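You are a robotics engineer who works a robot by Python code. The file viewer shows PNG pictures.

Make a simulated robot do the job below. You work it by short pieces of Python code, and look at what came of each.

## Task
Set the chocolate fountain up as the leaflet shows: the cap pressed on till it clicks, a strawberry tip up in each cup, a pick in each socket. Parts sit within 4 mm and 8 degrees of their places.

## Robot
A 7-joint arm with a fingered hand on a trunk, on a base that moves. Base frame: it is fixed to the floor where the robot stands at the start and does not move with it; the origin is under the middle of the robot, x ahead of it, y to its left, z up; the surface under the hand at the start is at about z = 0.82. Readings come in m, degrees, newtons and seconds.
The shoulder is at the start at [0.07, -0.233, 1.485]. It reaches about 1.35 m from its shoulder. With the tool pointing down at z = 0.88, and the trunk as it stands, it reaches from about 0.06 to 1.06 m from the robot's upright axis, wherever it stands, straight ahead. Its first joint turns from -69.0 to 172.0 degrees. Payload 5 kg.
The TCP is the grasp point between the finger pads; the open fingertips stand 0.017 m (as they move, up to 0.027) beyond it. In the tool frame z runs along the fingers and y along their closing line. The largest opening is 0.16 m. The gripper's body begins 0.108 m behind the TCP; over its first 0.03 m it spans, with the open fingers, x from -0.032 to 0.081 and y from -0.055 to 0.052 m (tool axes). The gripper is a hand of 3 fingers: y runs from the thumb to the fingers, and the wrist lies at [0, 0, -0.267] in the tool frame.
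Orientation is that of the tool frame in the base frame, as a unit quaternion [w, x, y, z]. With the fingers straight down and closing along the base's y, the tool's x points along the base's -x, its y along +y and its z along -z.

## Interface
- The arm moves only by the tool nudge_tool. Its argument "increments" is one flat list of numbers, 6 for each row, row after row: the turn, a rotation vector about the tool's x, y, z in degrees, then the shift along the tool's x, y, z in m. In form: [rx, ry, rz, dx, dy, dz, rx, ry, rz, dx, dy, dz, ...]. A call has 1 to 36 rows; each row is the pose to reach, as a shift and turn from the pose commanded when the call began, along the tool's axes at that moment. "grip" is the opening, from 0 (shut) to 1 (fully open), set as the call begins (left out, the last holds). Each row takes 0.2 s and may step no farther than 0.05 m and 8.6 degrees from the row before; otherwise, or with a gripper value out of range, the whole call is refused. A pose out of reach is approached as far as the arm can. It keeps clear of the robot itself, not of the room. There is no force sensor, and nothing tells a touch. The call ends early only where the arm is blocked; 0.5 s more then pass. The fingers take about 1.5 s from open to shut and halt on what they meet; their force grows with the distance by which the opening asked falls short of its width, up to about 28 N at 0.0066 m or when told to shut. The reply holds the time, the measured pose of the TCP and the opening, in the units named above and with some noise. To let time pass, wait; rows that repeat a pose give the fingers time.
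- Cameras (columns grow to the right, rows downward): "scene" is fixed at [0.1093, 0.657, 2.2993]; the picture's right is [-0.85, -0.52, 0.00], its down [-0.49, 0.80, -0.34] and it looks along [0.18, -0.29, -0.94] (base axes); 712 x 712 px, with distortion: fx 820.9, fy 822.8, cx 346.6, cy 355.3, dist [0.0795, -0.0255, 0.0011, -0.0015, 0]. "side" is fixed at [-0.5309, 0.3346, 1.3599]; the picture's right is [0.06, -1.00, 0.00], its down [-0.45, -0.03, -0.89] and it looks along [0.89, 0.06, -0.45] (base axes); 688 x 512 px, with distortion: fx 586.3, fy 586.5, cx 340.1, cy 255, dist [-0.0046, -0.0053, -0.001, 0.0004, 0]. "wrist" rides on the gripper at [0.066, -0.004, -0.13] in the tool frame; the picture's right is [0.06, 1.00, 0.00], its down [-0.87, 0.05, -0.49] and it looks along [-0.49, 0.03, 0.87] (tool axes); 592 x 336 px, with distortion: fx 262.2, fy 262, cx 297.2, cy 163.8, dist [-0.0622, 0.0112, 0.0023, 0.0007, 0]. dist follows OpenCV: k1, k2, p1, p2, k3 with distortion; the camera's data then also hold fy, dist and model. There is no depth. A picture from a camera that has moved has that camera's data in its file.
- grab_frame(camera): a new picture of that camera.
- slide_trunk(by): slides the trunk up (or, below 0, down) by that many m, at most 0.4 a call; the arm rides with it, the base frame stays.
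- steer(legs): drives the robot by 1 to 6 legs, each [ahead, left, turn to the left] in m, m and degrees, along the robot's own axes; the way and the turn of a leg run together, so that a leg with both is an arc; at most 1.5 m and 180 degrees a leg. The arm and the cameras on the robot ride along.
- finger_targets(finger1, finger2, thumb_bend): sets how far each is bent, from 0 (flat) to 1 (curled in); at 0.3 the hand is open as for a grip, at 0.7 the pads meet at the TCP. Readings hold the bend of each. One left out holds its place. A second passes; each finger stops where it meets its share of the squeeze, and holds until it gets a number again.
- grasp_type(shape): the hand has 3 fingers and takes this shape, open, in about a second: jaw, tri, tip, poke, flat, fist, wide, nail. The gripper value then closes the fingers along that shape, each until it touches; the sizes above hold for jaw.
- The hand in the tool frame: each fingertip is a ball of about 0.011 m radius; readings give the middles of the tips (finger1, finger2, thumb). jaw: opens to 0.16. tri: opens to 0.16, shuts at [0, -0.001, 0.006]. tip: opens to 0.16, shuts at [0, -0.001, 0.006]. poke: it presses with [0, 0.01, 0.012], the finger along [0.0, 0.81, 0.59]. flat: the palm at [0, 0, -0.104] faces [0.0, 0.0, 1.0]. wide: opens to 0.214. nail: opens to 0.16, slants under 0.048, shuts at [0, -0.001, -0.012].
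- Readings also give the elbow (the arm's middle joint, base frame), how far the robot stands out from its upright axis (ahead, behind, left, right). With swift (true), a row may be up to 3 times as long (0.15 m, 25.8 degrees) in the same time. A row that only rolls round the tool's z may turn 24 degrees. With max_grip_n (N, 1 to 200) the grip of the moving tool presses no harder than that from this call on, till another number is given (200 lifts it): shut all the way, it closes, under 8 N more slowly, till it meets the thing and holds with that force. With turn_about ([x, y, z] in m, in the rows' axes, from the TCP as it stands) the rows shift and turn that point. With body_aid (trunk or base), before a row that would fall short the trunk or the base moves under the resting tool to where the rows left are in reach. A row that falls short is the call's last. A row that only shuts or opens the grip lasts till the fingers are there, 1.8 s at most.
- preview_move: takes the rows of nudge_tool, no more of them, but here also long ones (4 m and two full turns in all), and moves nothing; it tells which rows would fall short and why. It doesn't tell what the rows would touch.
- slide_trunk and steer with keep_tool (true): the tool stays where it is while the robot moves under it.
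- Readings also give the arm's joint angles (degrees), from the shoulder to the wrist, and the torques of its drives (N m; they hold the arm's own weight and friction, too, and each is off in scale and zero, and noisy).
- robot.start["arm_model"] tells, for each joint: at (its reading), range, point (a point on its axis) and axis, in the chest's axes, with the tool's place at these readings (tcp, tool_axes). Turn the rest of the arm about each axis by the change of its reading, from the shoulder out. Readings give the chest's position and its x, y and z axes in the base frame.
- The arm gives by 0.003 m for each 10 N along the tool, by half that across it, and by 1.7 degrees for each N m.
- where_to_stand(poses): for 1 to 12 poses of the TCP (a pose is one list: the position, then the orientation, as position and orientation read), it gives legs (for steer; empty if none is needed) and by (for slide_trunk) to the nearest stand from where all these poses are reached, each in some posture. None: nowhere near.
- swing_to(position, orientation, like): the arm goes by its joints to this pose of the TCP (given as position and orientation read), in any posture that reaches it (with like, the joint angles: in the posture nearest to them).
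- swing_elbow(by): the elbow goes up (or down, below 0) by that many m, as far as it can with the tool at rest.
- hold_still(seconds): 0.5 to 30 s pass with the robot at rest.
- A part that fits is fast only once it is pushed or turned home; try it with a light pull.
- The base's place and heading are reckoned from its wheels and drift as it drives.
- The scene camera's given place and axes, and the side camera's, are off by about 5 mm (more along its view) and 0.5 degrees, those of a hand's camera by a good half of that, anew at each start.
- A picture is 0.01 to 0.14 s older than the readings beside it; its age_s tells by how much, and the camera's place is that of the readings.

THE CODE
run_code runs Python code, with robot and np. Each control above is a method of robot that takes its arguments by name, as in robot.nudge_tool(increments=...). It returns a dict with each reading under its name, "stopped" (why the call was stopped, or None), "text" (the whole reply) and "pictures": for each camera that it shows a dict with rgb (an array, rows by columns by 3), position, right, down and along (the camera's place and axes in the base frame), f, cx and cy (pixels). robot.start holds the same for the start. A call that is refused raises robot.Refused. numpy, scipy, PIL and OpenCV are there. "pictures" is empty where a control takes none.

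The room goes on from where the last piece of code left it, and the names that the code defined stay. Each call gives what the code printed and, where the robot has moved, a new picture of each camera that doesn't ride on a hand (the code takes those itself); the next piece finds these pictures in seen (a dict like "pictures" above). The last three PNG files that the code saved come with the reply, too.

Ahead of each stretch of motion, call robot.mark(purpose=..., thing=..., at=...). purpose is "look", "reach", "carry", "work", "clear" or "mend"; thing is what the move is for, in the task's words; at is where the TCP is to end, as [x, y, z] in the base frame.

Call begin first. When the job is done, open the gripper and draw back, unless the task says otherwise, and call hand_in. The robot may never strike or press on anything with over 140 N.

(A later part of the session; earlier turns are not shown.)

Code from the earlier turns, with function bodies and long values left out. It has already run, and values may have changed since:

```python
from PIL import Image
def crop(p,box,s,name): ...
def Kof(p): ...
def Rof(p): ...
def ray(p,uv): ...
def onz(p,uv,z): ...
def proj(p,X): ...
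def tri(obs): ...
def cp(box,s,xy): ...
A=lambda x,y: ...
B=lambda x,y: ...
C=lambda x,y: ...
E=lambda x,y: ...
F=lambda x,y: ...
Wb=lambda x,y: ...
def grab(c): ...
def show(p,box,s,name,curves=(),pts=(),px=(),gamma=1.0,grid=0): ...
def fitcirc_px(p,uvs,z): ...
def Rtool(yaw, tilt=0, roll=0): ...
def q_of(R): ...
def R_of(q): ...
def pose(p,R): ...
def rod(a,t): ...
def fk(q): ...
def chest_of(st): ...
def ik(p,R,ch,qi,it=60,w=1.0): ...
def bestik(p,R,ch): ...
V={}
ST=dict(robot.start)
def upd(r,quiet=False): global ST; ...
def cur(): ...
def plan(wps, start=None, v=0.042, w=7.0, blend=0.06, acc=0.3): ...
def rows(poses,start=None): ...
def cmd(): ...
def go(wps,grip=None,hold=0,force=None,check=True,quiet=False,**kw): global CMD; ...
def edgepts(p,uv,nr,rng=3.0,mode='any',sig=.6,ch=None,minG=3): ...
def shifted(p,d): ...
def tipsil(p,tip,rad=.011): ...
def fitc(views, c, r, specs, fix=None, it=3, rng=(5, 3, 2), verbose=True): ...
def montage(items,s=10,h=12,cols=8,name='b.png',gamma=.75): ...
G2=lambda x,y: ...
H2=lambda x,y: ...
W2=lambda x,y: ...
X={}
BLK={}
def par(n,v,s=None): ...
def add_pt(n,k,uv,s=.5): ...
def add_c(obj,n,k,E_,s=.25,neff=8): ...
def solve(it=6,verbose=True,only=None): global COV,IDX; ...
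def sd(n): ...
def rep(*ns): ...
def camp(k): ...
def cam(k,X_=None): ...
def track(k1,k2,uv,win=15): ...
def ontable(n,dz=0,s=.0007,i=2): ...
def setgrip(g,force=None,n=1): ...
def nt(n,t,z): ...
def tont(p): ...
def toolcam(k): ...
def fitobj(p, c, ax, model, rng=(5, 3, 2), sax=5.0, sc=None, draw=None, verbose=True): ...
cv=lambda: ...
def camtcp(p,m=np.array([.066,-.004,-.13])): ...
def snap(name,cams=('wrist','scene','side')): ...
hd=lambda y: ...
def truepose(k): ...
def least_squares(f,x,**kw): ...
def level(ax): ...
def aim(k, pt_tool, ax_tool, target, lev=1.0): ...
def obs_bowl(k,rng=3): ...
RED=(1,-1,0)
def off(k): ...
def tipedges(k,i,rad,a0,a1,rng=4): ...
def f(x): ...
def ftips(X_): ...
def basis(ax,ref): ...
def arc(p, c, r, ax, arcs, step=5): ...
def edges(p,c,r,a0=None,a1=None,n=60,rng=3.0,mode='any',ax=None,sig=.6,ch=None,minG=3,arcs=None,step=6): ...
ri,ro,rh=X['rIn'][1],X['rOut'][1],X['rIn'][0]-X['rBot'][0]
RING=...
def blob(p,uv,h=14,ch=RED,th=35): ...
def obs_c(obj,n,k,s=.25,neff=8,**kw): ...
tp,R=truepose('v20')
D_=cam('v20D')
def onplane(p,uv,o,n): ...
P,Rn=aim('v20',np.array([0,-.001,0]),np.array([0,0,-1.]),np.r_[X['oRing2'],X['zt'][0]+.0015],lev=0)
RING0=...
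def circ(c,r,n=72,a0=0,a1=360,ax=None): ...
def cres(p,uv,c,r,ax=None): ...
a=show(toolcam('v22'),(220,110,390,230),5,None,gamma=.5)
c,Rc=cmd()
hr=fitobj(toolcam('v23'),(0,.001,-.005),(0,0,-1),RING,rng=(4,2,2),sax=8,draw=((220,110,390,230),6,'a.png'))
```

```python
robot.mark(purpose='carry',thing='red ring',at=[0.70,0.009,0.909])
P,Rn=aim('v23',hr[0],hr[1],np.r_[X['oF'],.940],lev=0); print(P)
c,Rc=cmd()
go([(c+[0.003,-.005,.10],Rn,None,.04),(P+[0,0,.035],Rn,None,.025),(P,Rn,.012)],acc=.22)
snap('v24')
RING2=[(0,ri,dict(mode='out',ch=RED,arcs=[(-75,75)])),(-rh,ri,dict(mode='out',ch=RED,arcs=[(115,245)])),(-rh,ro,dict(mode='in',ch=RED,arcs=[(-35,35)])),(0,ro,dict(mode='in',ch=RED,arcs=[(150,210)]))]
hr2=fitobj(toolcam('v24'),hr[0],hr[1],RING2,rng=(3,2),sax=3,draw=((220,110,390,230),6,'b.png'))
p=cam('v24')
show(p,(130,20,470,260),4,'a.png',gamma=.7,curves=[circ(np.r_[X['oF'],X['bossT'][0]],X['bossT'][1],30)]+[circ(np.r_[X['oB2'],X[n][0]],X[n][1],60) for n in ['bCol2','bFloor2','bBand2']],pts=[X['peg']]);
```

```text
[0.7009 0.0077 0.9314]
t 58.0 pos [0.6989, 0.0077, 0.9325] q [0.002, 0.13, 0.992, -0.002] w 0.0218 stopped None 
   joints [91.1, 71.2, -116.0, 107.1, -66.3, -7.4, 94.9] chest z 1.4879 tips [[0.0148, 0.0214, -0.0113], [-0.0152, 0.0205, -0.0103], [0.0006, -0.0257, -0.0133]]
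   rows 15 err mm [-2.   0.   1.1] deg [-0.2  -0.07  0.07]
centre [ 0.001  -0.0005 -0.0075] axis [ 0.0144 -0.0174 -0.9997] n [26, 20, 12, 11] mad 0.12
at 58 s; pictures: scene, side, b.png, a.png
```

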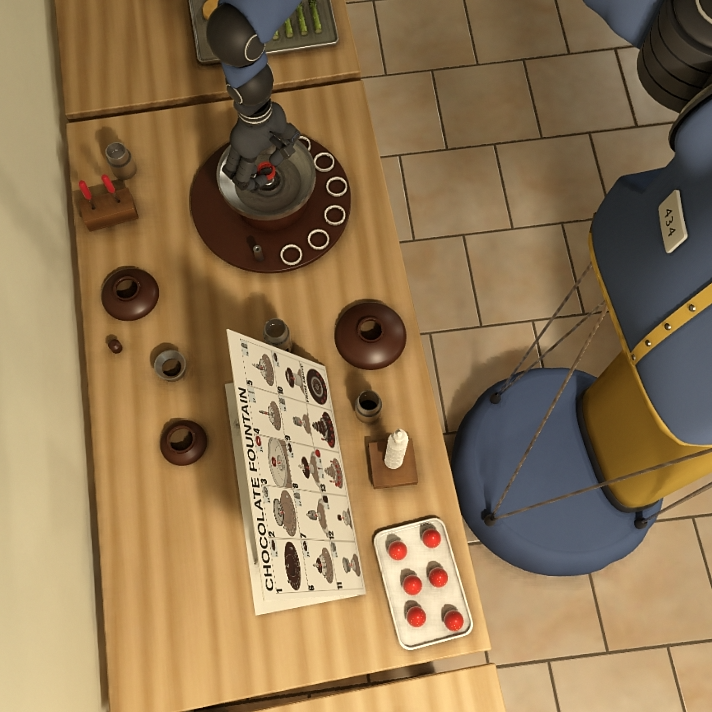

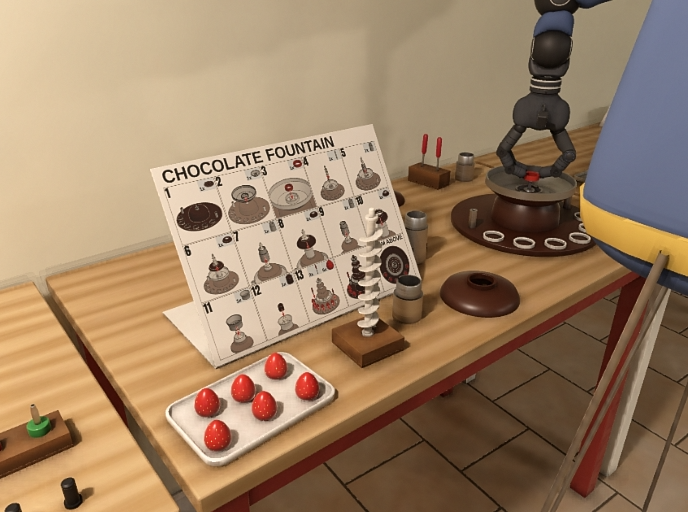

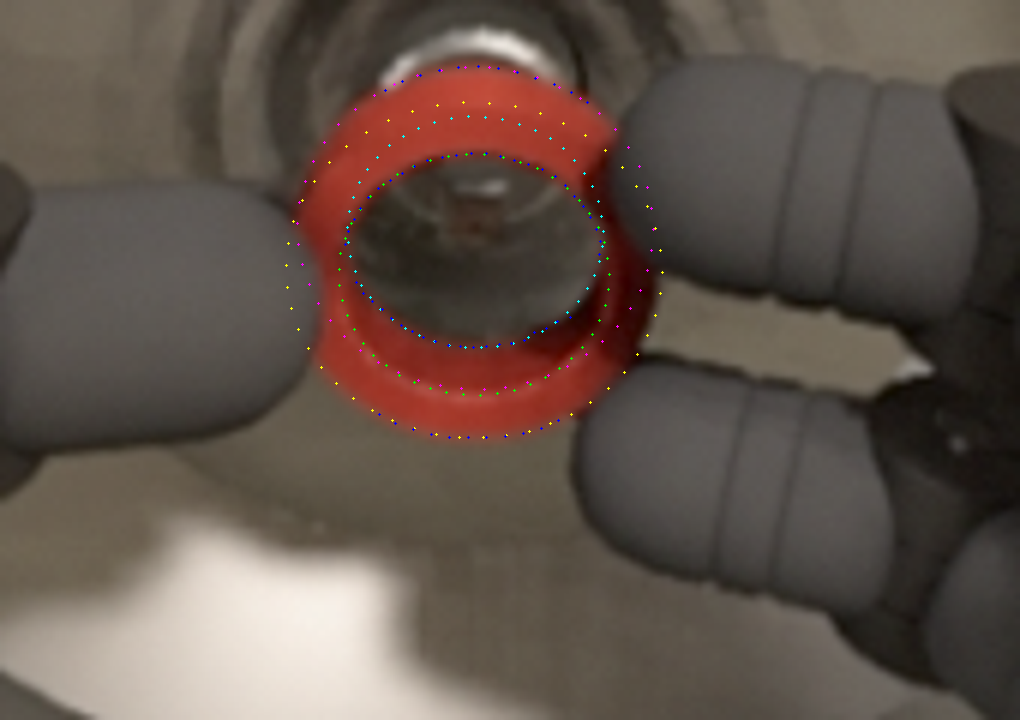

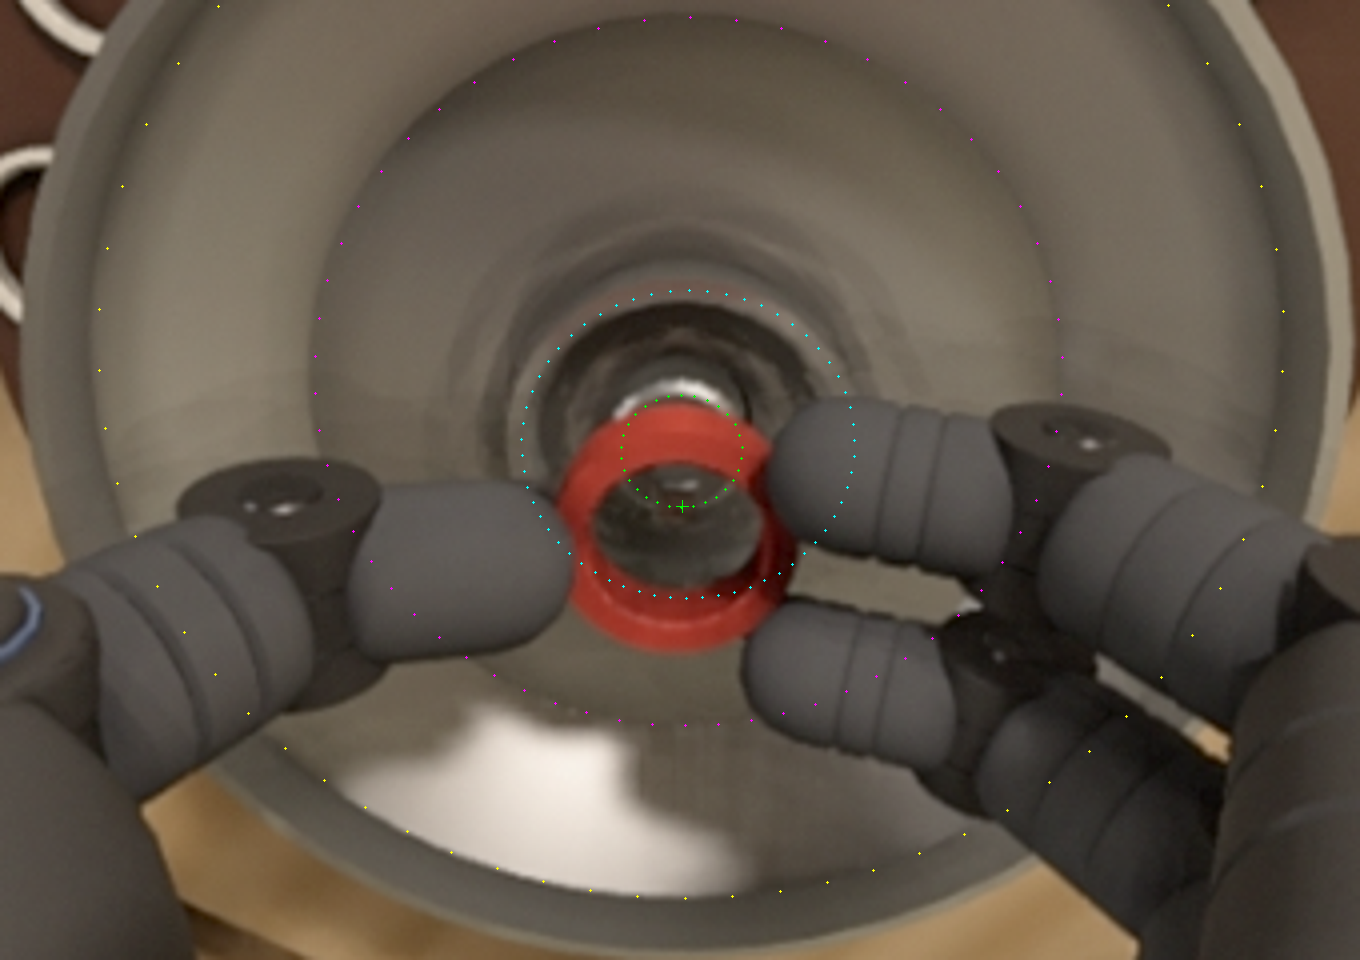

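```python
def obs_bowl(k,rng=3,arcs=None,col=True):
    o=[obs_c('oB2','bFloor2',k,s=.35,rng=rng,arcs=arcs),obs_c('oB2','bBand2',k,s=.35,rng=rng,arcs=arcs)]
    if col: o.append(obs_c('oB2','bCol2',k,mode='ridge',rng=rng,arcs=arcs,s=.4))
    return np.vstack(o)
obs_bowl('v24',3,[(-80,80),(155,205)],col=False); obs_c('oF','bossT','v24',mode='out',rng=2,arcs=[(-40,40)],s=.4,neff=3); solve(5,False); rep('oF','oB2','bossT','bCol2'); print(X['e_v24'])
bot=hr2[0]-rh*hr2[1]
P,Rn=aim('v24',bot,hr2[1],np.r_[X['oF'],X['bCol2'][0]+.0008],lev=.5); print(P,cmd()[0])
go([(P+[0,0,.008],Rn,.01,.003),(P,Rn,.005)])
snap('v25',('wrist',))
hr3=fitobj(toolcam('v25'),hr2[0],hr2[1],RING2,rng=(2,2),sax=3)
e=obs_bowl('v25',3,[(-80,80),(155,205)],col=False); solve(4,False)
tp,R=truepose('v25'); print('ring bottom',tp+R.apply(hr3[0]-rh*hr3[1]),'F',X['oF'],X['e_v25'])
show(cam('v25'),(220,100,390,230),6,'a.png',gamma=.6,curves=[circ(np.r_[X['oF'],X['bossT'][0]],X['bossT'][1],30)],pts=[X['peg']]);
```

```text
oF         [0.6998 0.0087] +- [0.4 0.4]
oB2        [0.6997 0.0096] +- [0.4 0.4]
bossT      [0.9055 0.0101] +- [0.9 0.1]
bCol2      [0.9069 0.0275] +- [0.7 0.1]
[ 0.0005  0.0002  0.0001 -0.0003  0.0011  0.0002]
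[0.7015 0.0076 0.9076] [0.7009 0.0077 0.9314]
t 59.1 pos [0.7007, 0.0082, 0.9093] q [-0.002, 0.13, 0.992, -0.006] w 0.0218 stopped None 
   joints [88.8, 70.2, -116.2, 105.3, -64.3, -7.5, 94.1] chest z 1.4879 tips [[0.0148, 0.0214, -0.0113], [-0.0152, 0.0205, -0.0103], [0.0006, -0.0257, -0.0133]]
   rows 4 err mm [-0.8  0.6  1.7] deg [-0.34 -0.19  0.07]
centre [ 0.0013 -0.0004 -0.0081] axis [ 0.0254 -0.0189 -0.9995] n [26, 10, 12, 11] mad 0.11
ring bottom [0.6997 0.0088 0.9082] F [0.6997 0.0086] [ 0.0003 -0.0001 -0.0003 -0.0003  0.0007  0.0001]
at 59 s; pictures: scene, side, a.png
```

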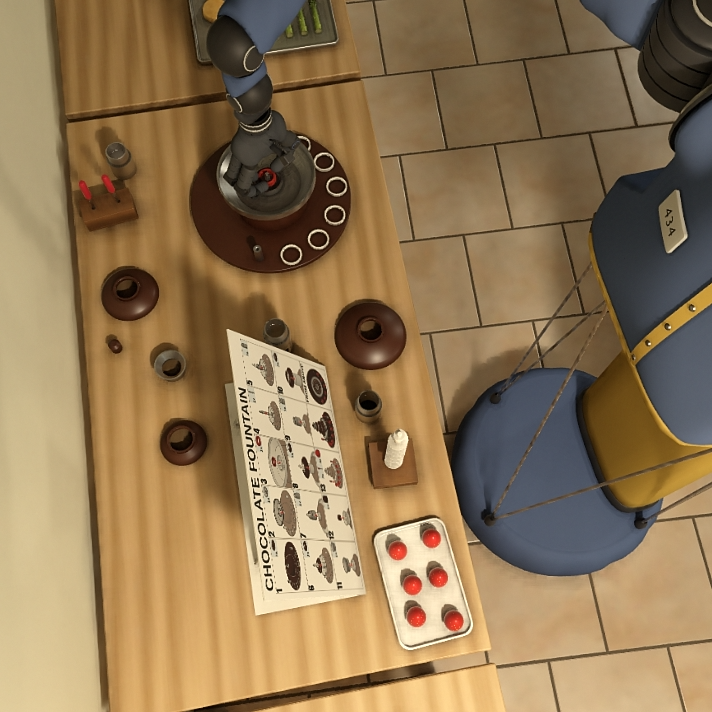

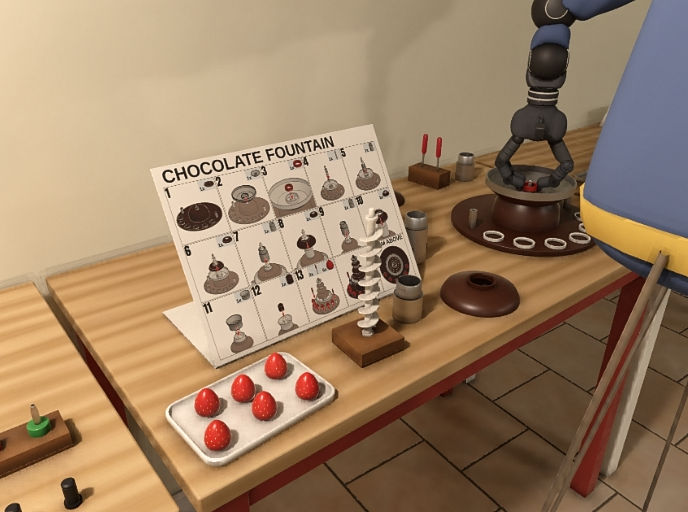

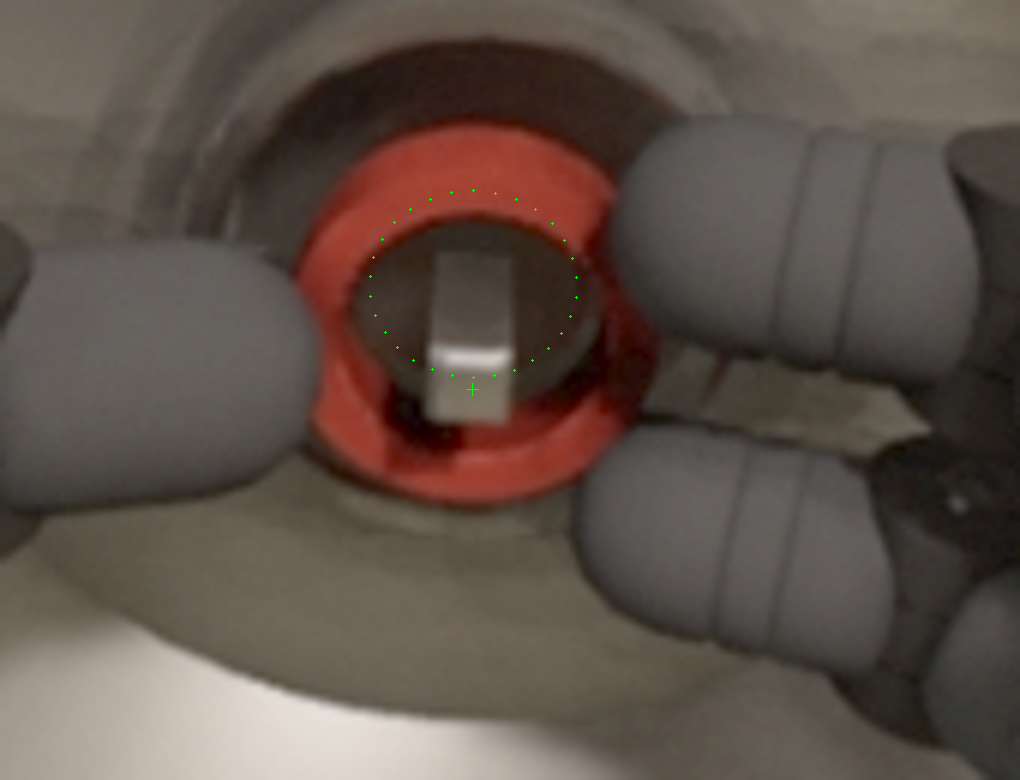

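```python
add_pt('peg','v25',cp((220,100),6,(471,386)),.4)
c,Rc=cmd()
go([(c+[0,0,-.0012],Rc)],quiet=True)
robot.mark(purpose='clear',thing='red ring',at=[0.70,0.009,0.96])
setgrip(.22)
snap('v26',('wrist',))
hr4=fitobj(toolcam('v26'),hr3[0]+[0,0,.011],hr3[1],RING0[:2],rng=(5,3,2),sax=3,draw=((220,100,390,230),6,'a.png'))
tp,R=truepose('v26'); print('ring top',tp+R.apply(hr4[0]),R.apply(hr4[1]),X['bFloor2'][0]+rh)
```

```text
rows 1 err mm [-0.5  0.7  1.5] deg [-0.22 -0.2   0.07]
t 60.9 pos [0.7009, 0.0082, 0.9079] q [-0.002, 0.13, 0.992, -0.006] w 0.0329 stopped None 
   joints [88.7, 70.2, -116.2, 105.3, -64.2, -7.6, 94.0] chest z 1.4879 tips [[0.0152, 0.0287, -0.011], [-0.015, 0.0274, -0.0108], [-0.0002, -0.0299, -0.0123]]
centre [ 0.0026 -0.0001  0.001 ] axis [ 0.045   0.0227 -0.9987] n [37, 14] mad 0.13
ring top [0.6984 0.0082 0.907 ] [-0.0329  0.0446  0.9985] 0.9042092768343439
at 61 s; pictures: scene, side, a.png
```

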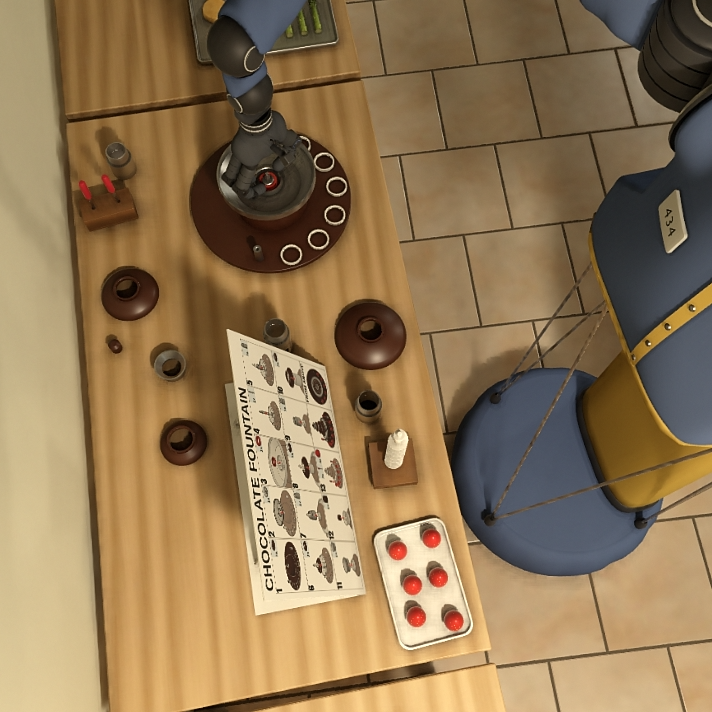

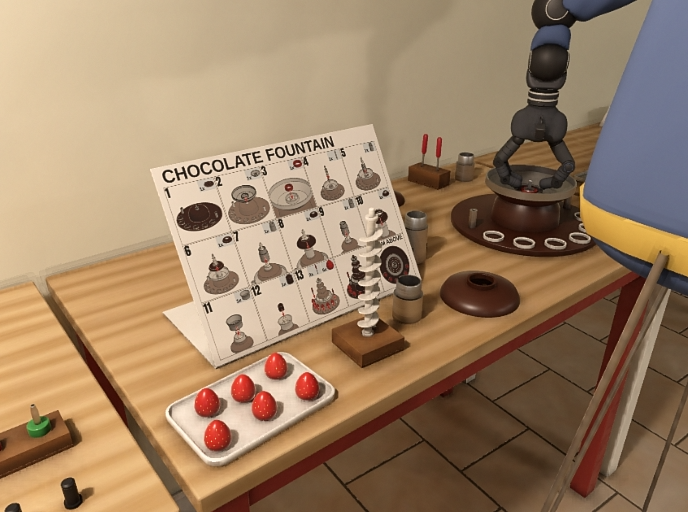

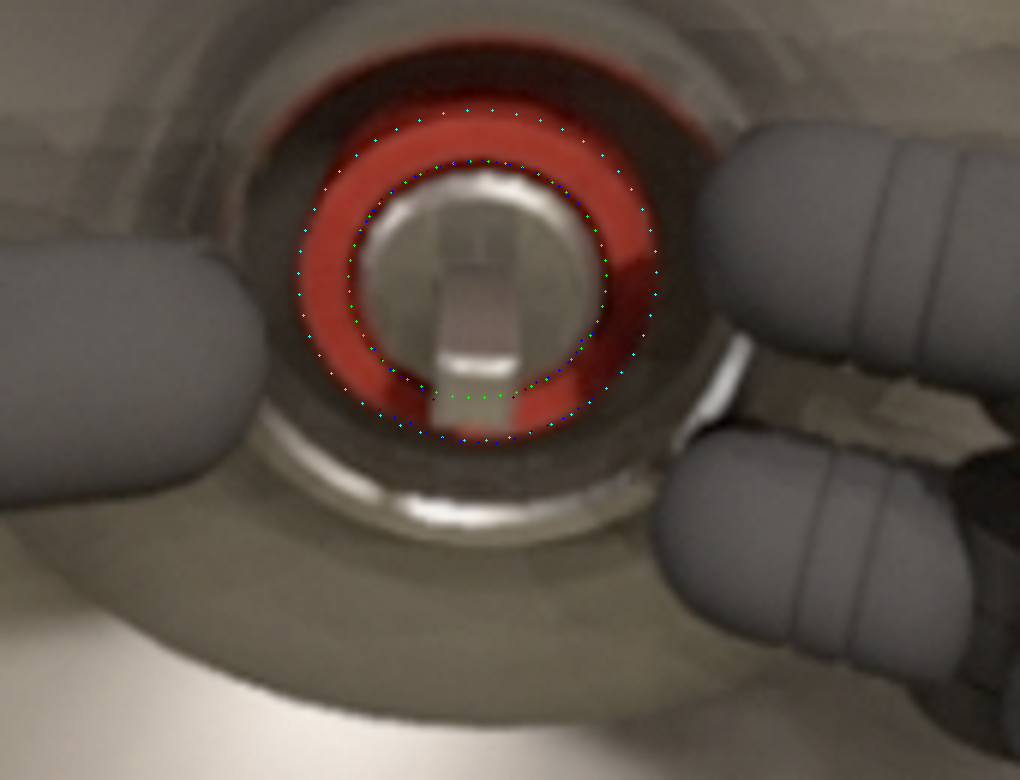

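```python
solve(4,False); rep('aug','blkT','zt','oF','peg')
def stack(keys):
    p=dict(cam(keys[0])); p['rgb']=np.mean([V[k]['rgb'].astype(float) for k in keys],0).astype(np.uint8); return p
DD=stack([k for k in V if k.endswith('D') and k not in('v0D','v1D')]); SS=stack([k for k in ['v7S','v8S','v9S','v10S','v11S','v12S','v13S','v17S','v18S','v24S']])
a=show(DD,(340,200,400,275),14,None,gamma=1.6,grid=10); b=show(DD,(330,295,410,370),14,None,gamma=1.0,grid=10)
Image.fromarray(np.hstack([a,b])).save('a.png')
show(SS,(360,420,430,495),12,'b.png',gamma=1.6,grid=10);
```

```text
aug        [0.2079 0.3423 1.051 ] +- [1.2 1.1 1.6]
blkT       [0.1512 0.349  0.8464] +- [1.2 1.  1.9]
zt         [0.8224] +- [0.8]
oF         [0.6997 0.0086] +- [0.4 0.4]
peg        [0.6997 0.0087 0.9258] +- [0.4 0.4 0.8]
at 61 s; pictures: a.png, b.png
```

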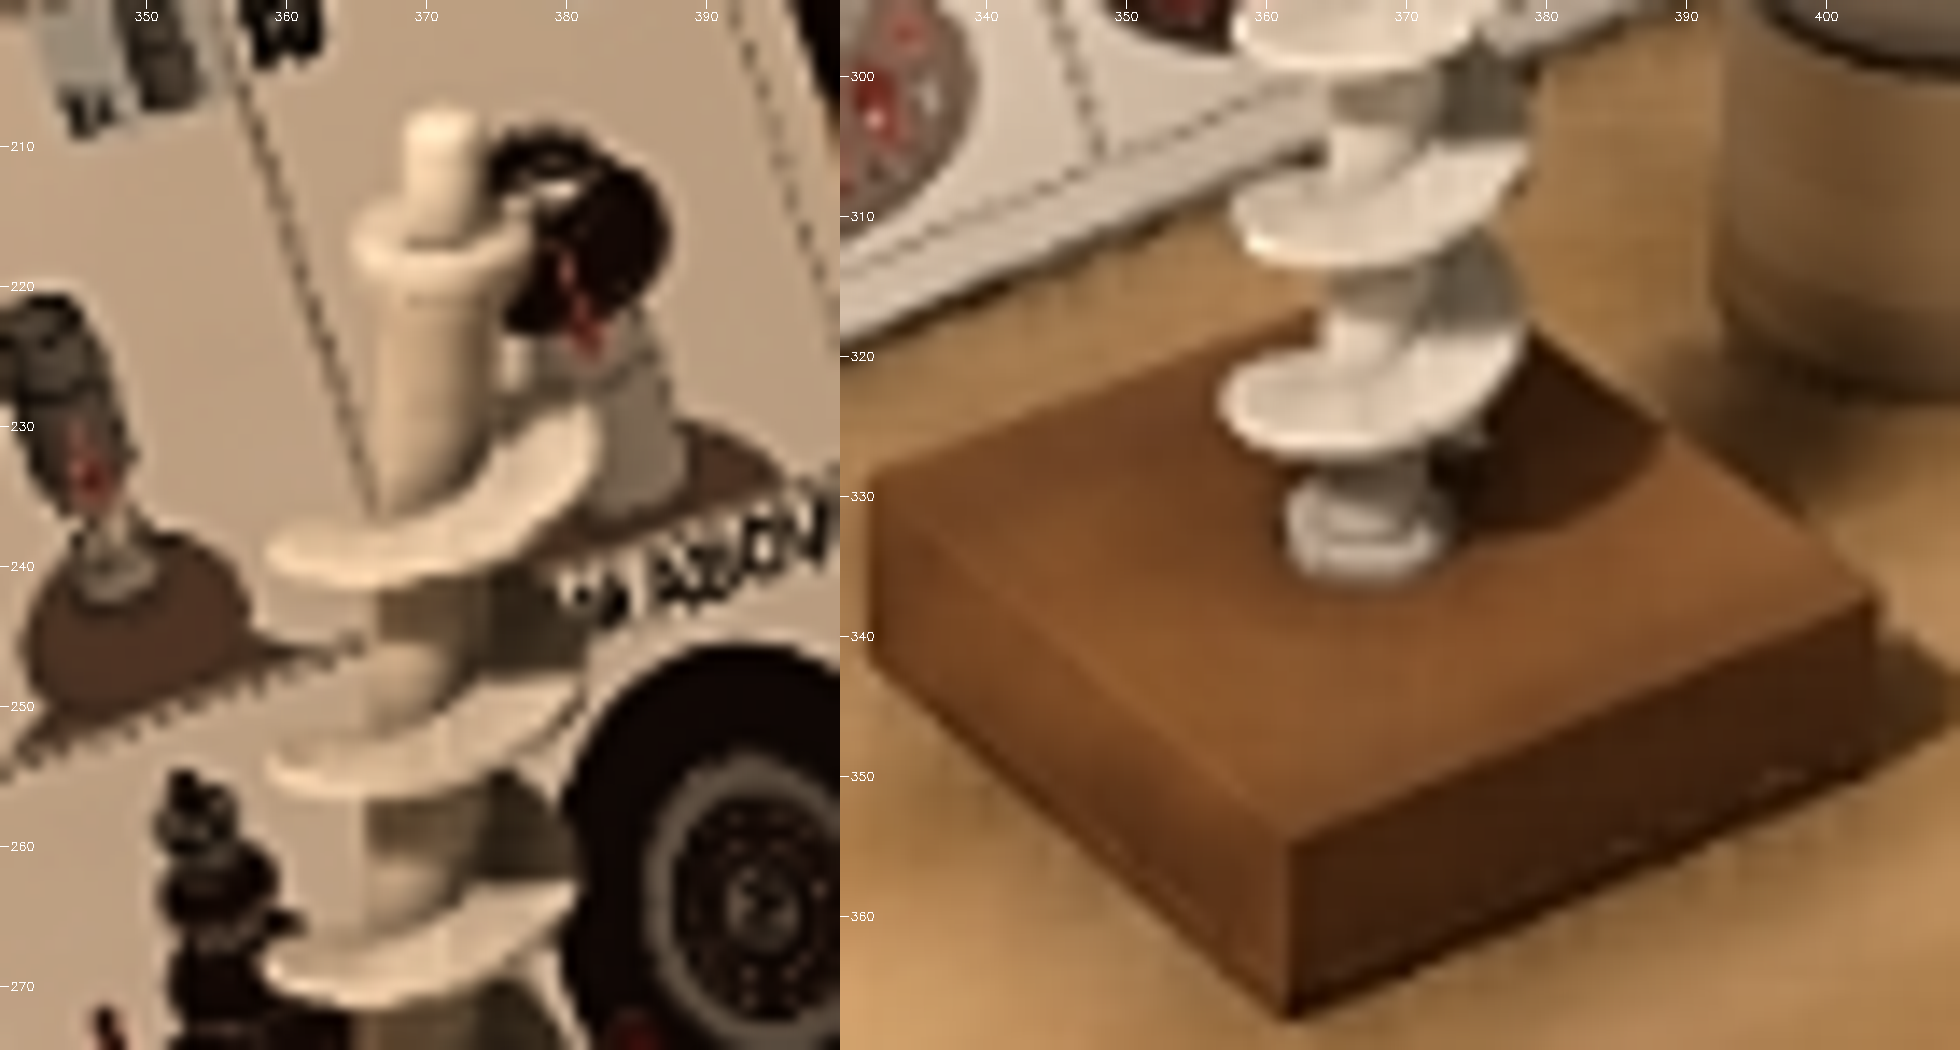

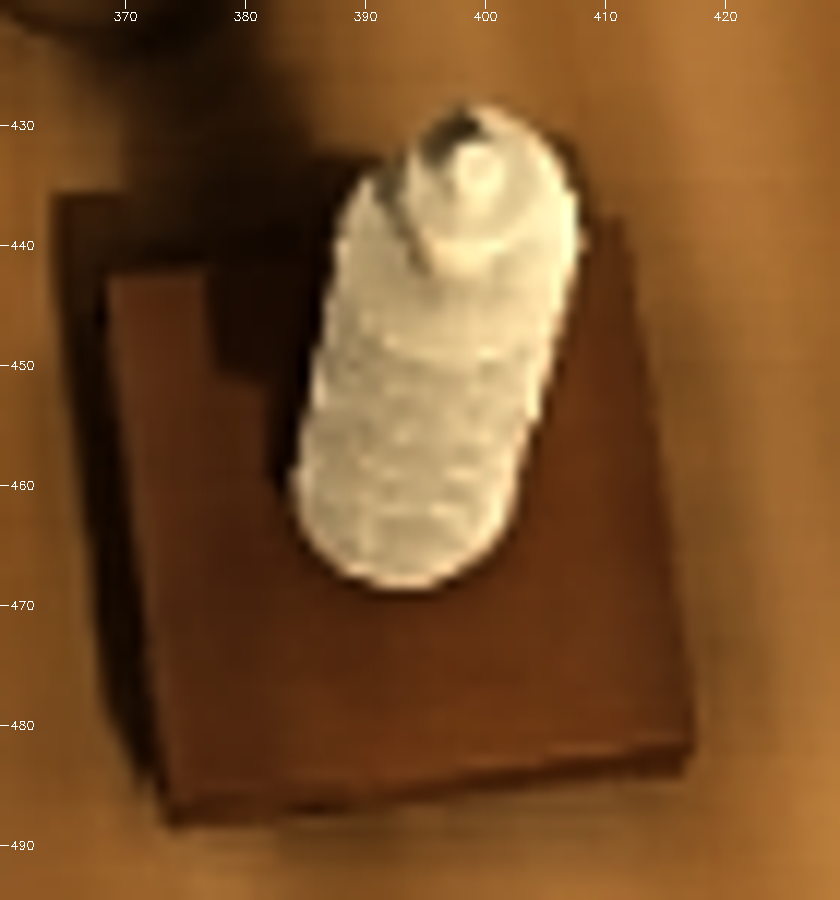

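```python
DDc=cam('D'); ax_=X['aug'][:2]
def zat(p,uv,xy):
    d=ray(p,uv); o=np.array(p['position']); s=((np.array(xy)-o[:2])@d[:2])/(d[:2]@d[:2]); q=o+s*d; return q[2],float(np.cross(d[:2]/np.linalg.norm(d[:2]),q[:2]-xy))
for n,uv in [('pin top',(371,208.5)),('flange top',(371,216.3)),('flange left',(364.7,217)),('flange right',(377.5,217)),('shaft l',(366.3,226)),('shaft r',(374.8,226)),('flight left',(358.5,238.8)),('flight right',(382.5,231)),('hub l',(361.3,332)),('hub r',(372.8,332)),('hub bot',(367,333.5)),('fl2 left',(358.5,254)),('fl3 left',(358.2,268.7))]:
    print(n,np.round(zat(DDc,np.array(uv),ax_),4))
c,Rc=cmd()
go([(c+[0,0,.04],Rc,None,.02),((.66,.03,1.0),Rtool(-5))])
snap('v27',('wrist',))
robot.mark(purpose='reach',thing='auger',at=[0.208,0.342,1.03])
upd(robot.grasp_type(shape='jaw'))
go([((.40,.17,1.095),Rtool(30),None,.15),((.205,.338,1.09),Rtool(50))],grip=.3)
snap('v28'); show(cam('v28'),(0,0,592,336),2.5,'a.png',gamma=1,grid=50,pts=[X['aug']]); show(cam('v27'),(200,0,450,160),4,'b.png',gamma=.7,curves=[circ(np.r_[X['oF'],.9042],ro,40)]);
```

```text
pin top [1.0505 0.0012]
flange top [1.0388 0.0008]
flange left [1.0375 0.0095]
flange right [ 1.0381 -0.0082]
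shaft l [1.024  0.0069]
shaft r [ 1.0244 -0.005 ]
flight left [1.0039 0.0173]
flight right [ 1.0173 -0.016 ]
hub l [0.8457 0.0094]
hub r [ 0.8466 -0.0082]
hub bot [0.8433 0.0006]
fl2 left [0.9799 0.0167]
fl3 left [0.956  0.0166]
t 62.5 pos [0.6594, 0.0302, 1.0019] q [-0.001, 0.044, 0.999, 0.0] w 0.0329 stopped None 
   joints [96.1, 71.6, -114.0, 114.5, -72.8, -5.9, 92.2] chest z 1.4901 tips [[0.0152, 0.0287, -0.011], [-0.015, 0.0274, -0.0108], [-0.0002, -0.0299, -0.0123]]
   rows 6 err mm [-0.6  0.2  1.9] deg [ 0.    0.11 -0.04]
t 63.4 pos [0.6593, 0.0301, 1.0016] q [-0.002, 0.044, 0.999, -0.001] w 0.1591 stopped None 
   joints [96.1, 71.5, -114.0, 114.4, -72.8, -5.8, 92.2] chest z 1.4901 tips [[0.0146, 0.0896, 0.0067], [-0.0153, 0.0896, 0.0077], [-0.0005, -0.089, 0.0065]]
t 67.9 pos [0.2032, 0.3373, 1.0897] q [0.001, -0.423, 0.906, 0.0] w 0.0491 stopped None 
   joints [103.0, 14.9, -109.0, 130.0, -70.3, -0.4, 108.5] chest z 1.4853 tips [[0.0152, 0.0336, 0.006], [-0.0149, 0.0339, 0.0053], [0.0004, -0.0361, 0.0048]]
   rows 17 err mm [-1.8 -0.7 -0.3] deg [ 0.05 -0.1   0.05]
at 68 s; pictures: scene, side, a.png, b.png
```

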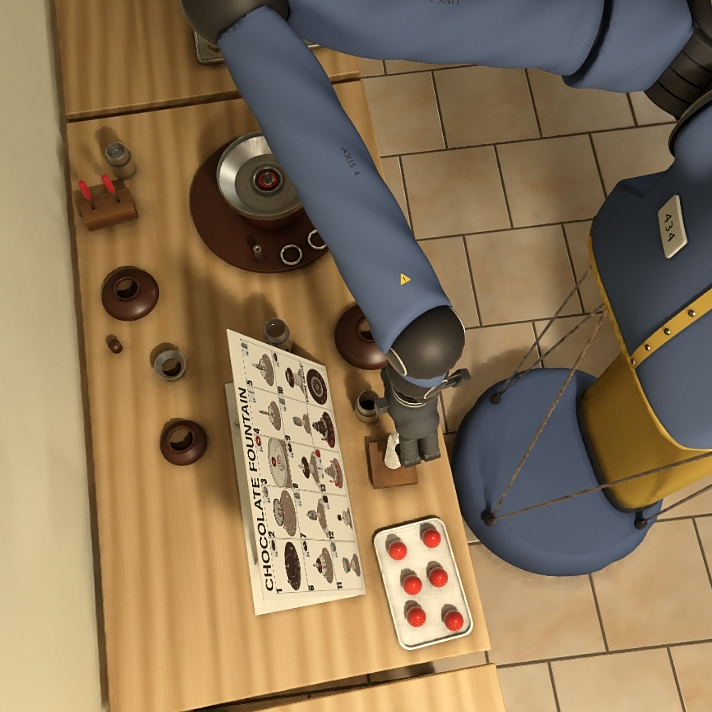

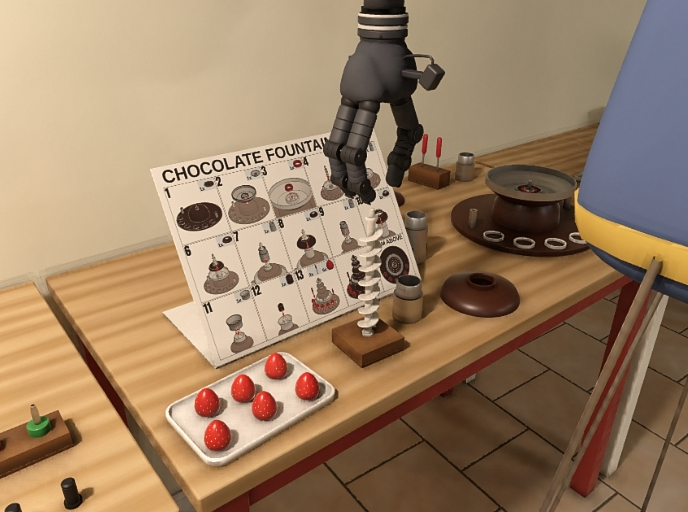

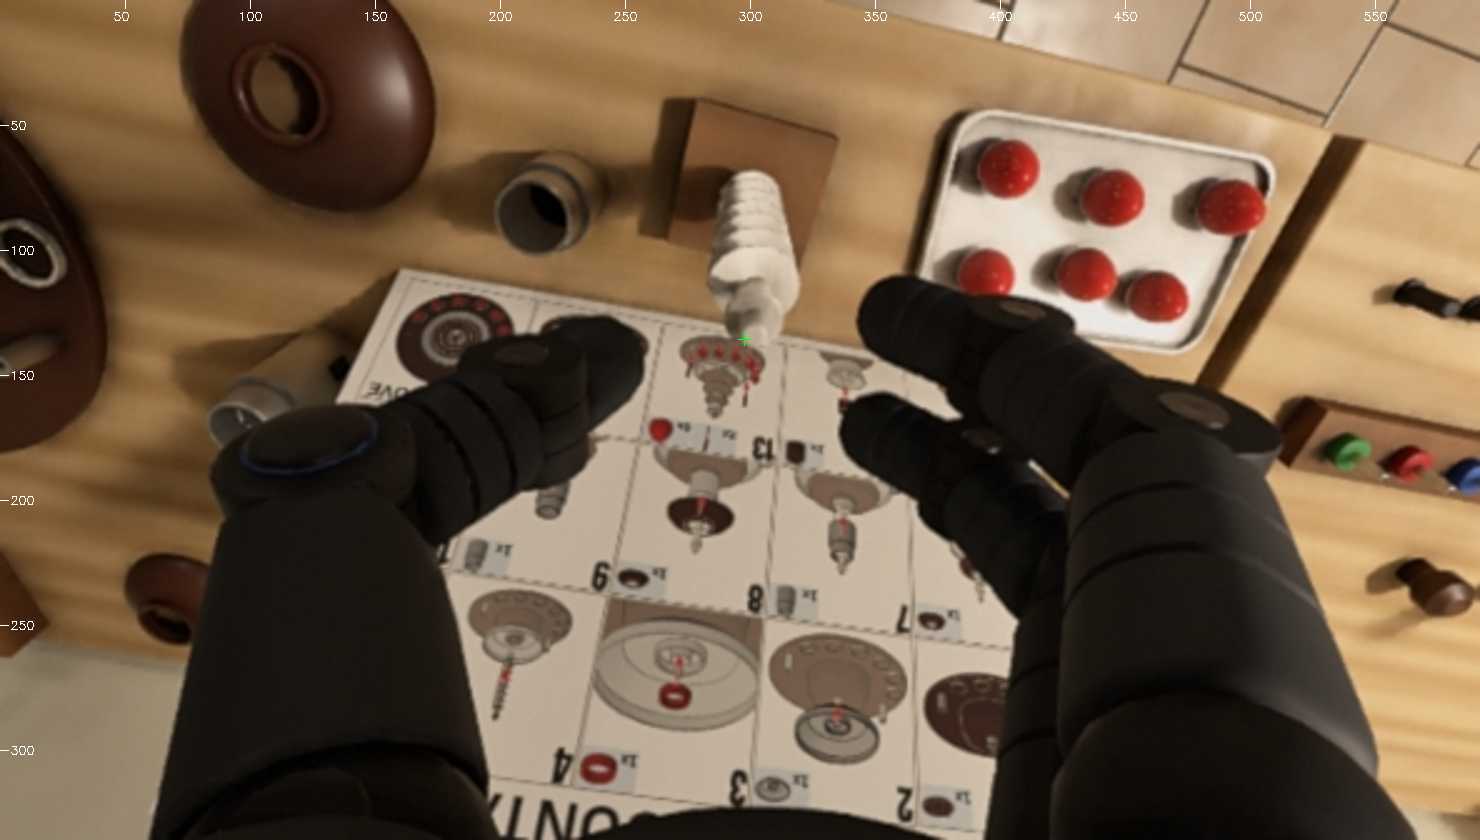

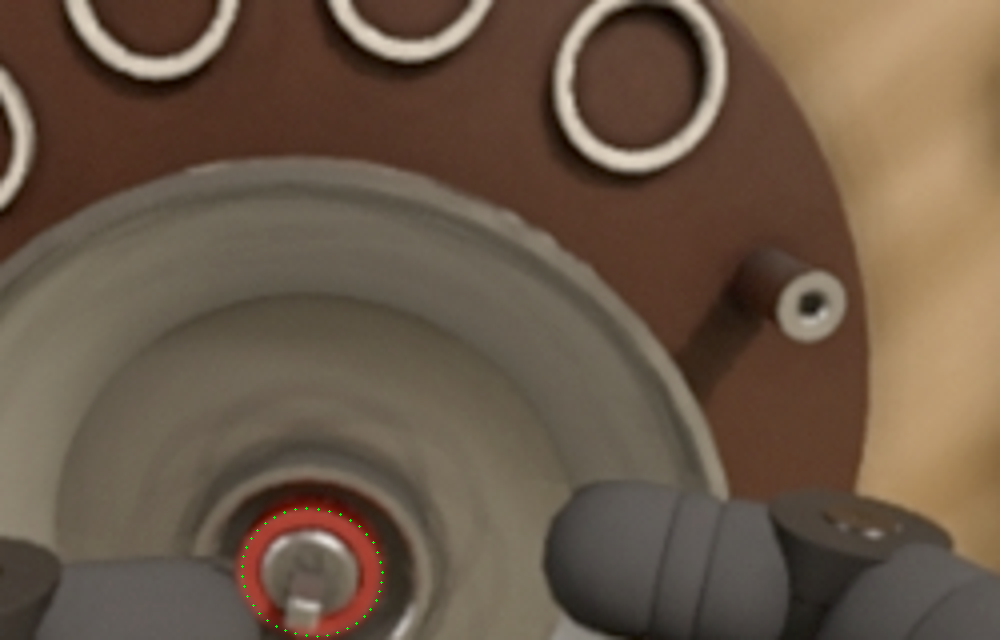

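```python
p=cam('v28')
a=show(p,(275,85,330,145),16,None,gamma=1.5,grid=10); b=show(p,(255,30,345,120),10,None,gamma=.9,grid=10)
b=np.vstack([b,np.zeros((a.shape[0]-b.shape[0],b.shape[1],3),np.uint8)]); Image.fromarray(np.hstack([a,b])).save('a.png')
im=Image.fromarray(V['v28']['rgb']).crop((170,120,420,336)).rotate(180); im.resize((im.width*5,im.height*5),Image.LANCZOS).save('b.png')
```

```text
at 68 s; pictures: a.png, b.png
```

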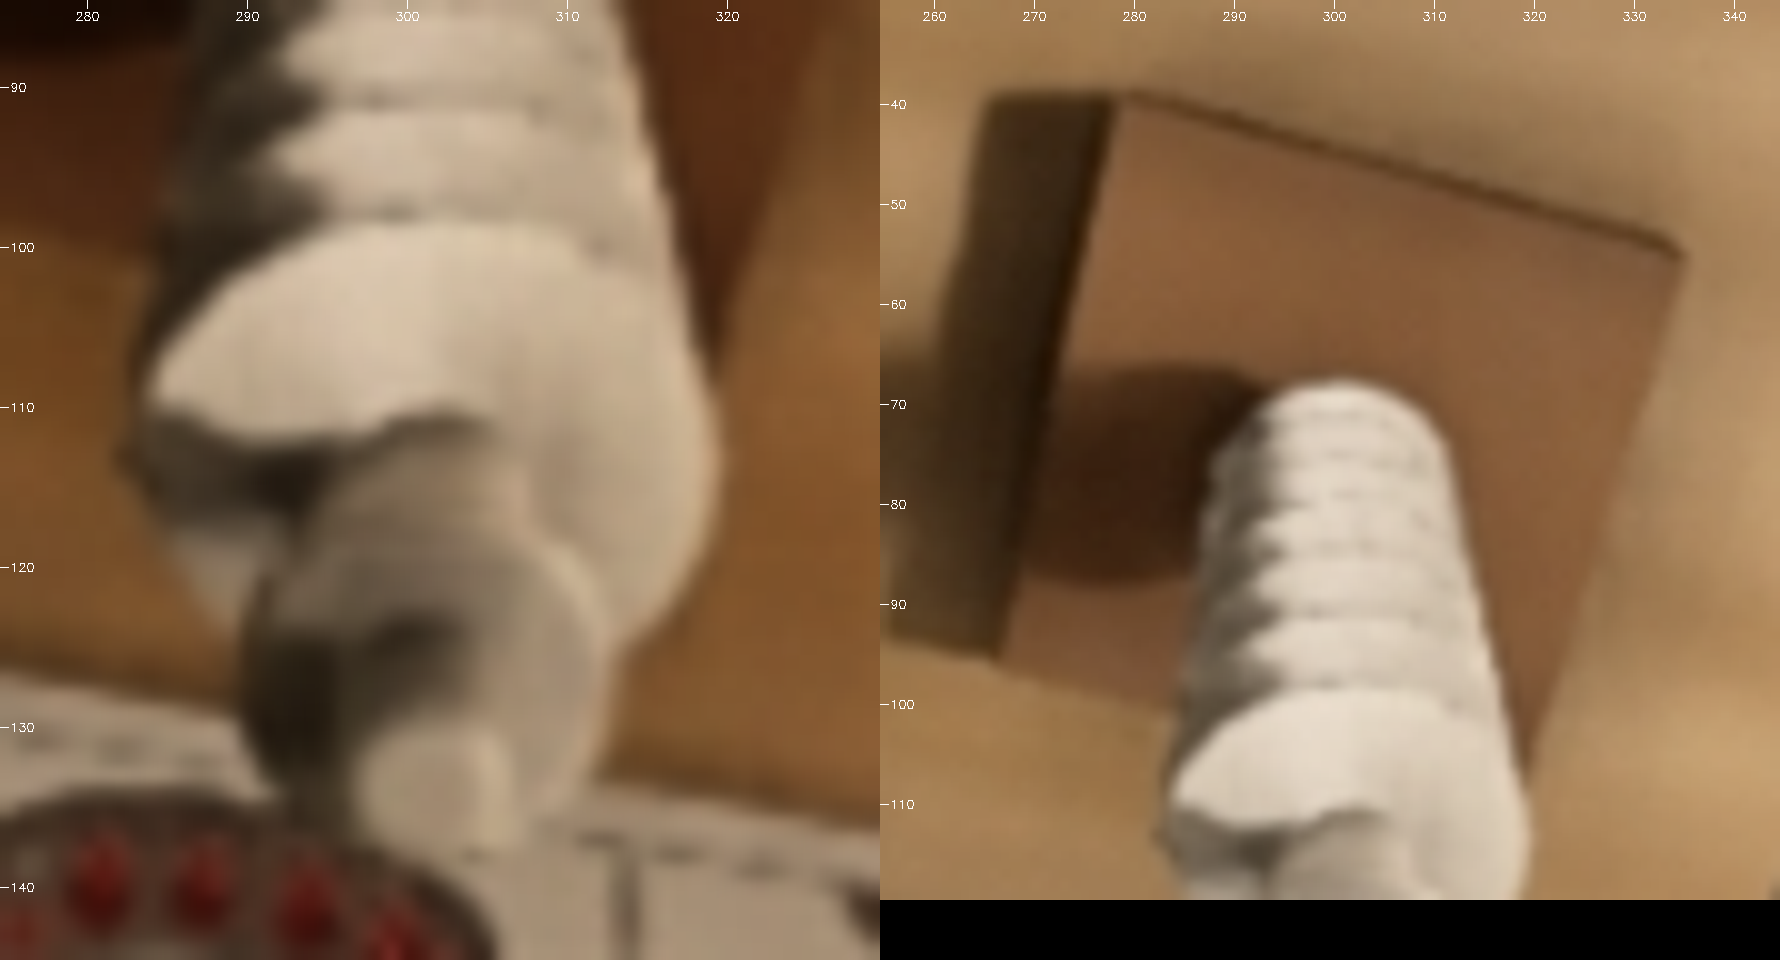

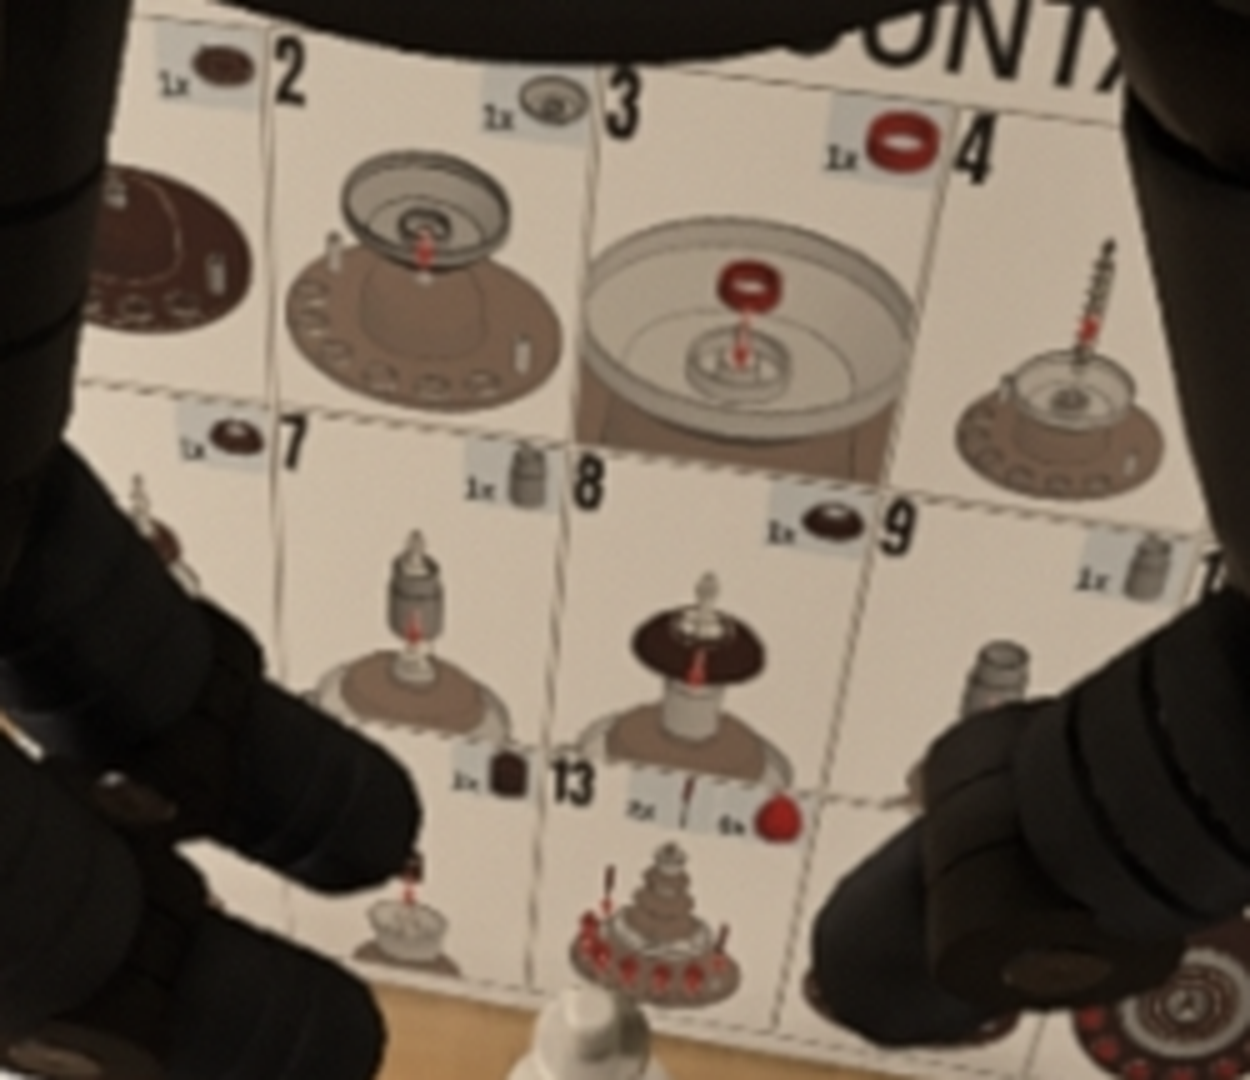

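```python
add_pt('aug','v28',(301.4,133.9),.4); add_pt('aug','D',(371.2,208.6),.4); add_pt('aug','S',(399.5,433.8),.4)
add_pt('blkT','v28',(335.0,55.3),.5); add_pt('blkT','D',(361.6,354.8),.4); add_pt('blkT','S',(417.6,481.6),.4)
par('blk2',[.21,.285,.846]); add_pt('blk2','v28',(278.6,39.6),.5); add_pt('blk2','D',(403.6,337.2),.4); add_pt('blk2','S',(411.3,437.6),.5)
par('blk3',[.265,.335,.846]); add_pt('blk3','v28',(266.4,95.6),.5); add_pt('blk3','S',(368.7,442.4),.5)
par('blk4',[.2,.40,.846]); add_pt('blk4','D',(332.3,328.4),.4); add_pt('blk4','S',(373.6,486),.6)
BLK[('t','blk','z')]=(['blkT','blk2','blk3','blk4'],lambda X_:np.array([X_[n][2]-X_['blkT'][2] for n in ['blk2','blk3','blk4']])/.0003,1.)
add_pt('lfBR','v28',Wb(400,269),.7); add_pt('ssl','v28',Wb(535,217),.7)
add_pt('sockA','v27',cp((200,0),4,(811,305)),.35); obs_c('oCup0','cupT','v27',mode='ridge',rng=3,s=.4,minG=30); obs_bowl('v27',3,[(-110,110)],col=False)
solve(); rep('aug','blkT','blk2','blk3','blk4','zt','oF','sockA','ssl')
print('block centre',(X['blkT']+X['blk3'])/2,(X['blk2']+X['blk4'])/2, np.degrees(np.arctan2(*(X['blk3']-X['blk2'])[1::-1])),np.degrees(np.arctan2(*(X['blkT']-X['blk2'])[1::-1])))
pv=robot.preview_move(increments=rows(plan([((.208,.342,1.033),Rtool(70)),((.208,.342,1.15),Rtool(70)),((.45,.12,1.15),Rtool(60)),((.70,.009,1.15),Rtool(50)),((.70,.009,1.09),Rtool(50))],start=cmd()),cmd())); print(pv['text'])
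```

```text
cost 324.6 it 5
wrist [-0.9  2.2 -5. ] [-0.11 -0.07 -0.04] +- [0.3 0.3 0.4] [0.08 0.07 0.06]
scene [ 1.4  0.7 -2.5] [-0.26 -0.17 -0.18] +- [3.2 2.7 1.4] [0.1  0.12 0.17]
side [-2.1  2.4 -3.4] [-0.43  0.09 -0.59] +- [3.1 2.3 2.5] [0.12 0.16 0.14]
bad [(('oB2bBand2', 'v27'), 3.7)]
aug        [0.2054 0.3437 1.0502] +- [0.5 0.6 1.1]
blkT       [0.1499 0.3491 0.845 ] +- [0.6 0.7 1.2]
blk2       [0.1997 0.2875 0.845 ] +- [0.7 0.7 1.2]
blk3       [0.2608 0.3363 0.845 ] +- [0.8 0.8 1.2]
blk4       [0.2124 0.3974 0.845 ] +- [1.  0.8 1.2]
zt         [0.8223] +- [0.8]
oF         [0.6998 0.0086] +- [0.4 0.4]
sockA      [0.6434 0.1326 0.8742] +- [0.4 0.4 0.7]
ssl        [0.2969 0.2804 0.8899] +- [1.1 0.8 1.7]
block centre [0.2053 0.3427 0.845 ] [0.2061 0.3424 0.845 ] 38.62493240074162 129.00184175122814
every row is in reach
fingertips at the last pose, as now bent (base frame): [[0.663, 0.02, 1.085], [0.682, 0.043, 1.085], [0.726, -0.014, 1.087]]
at 68 s; pictures: scene, side
```

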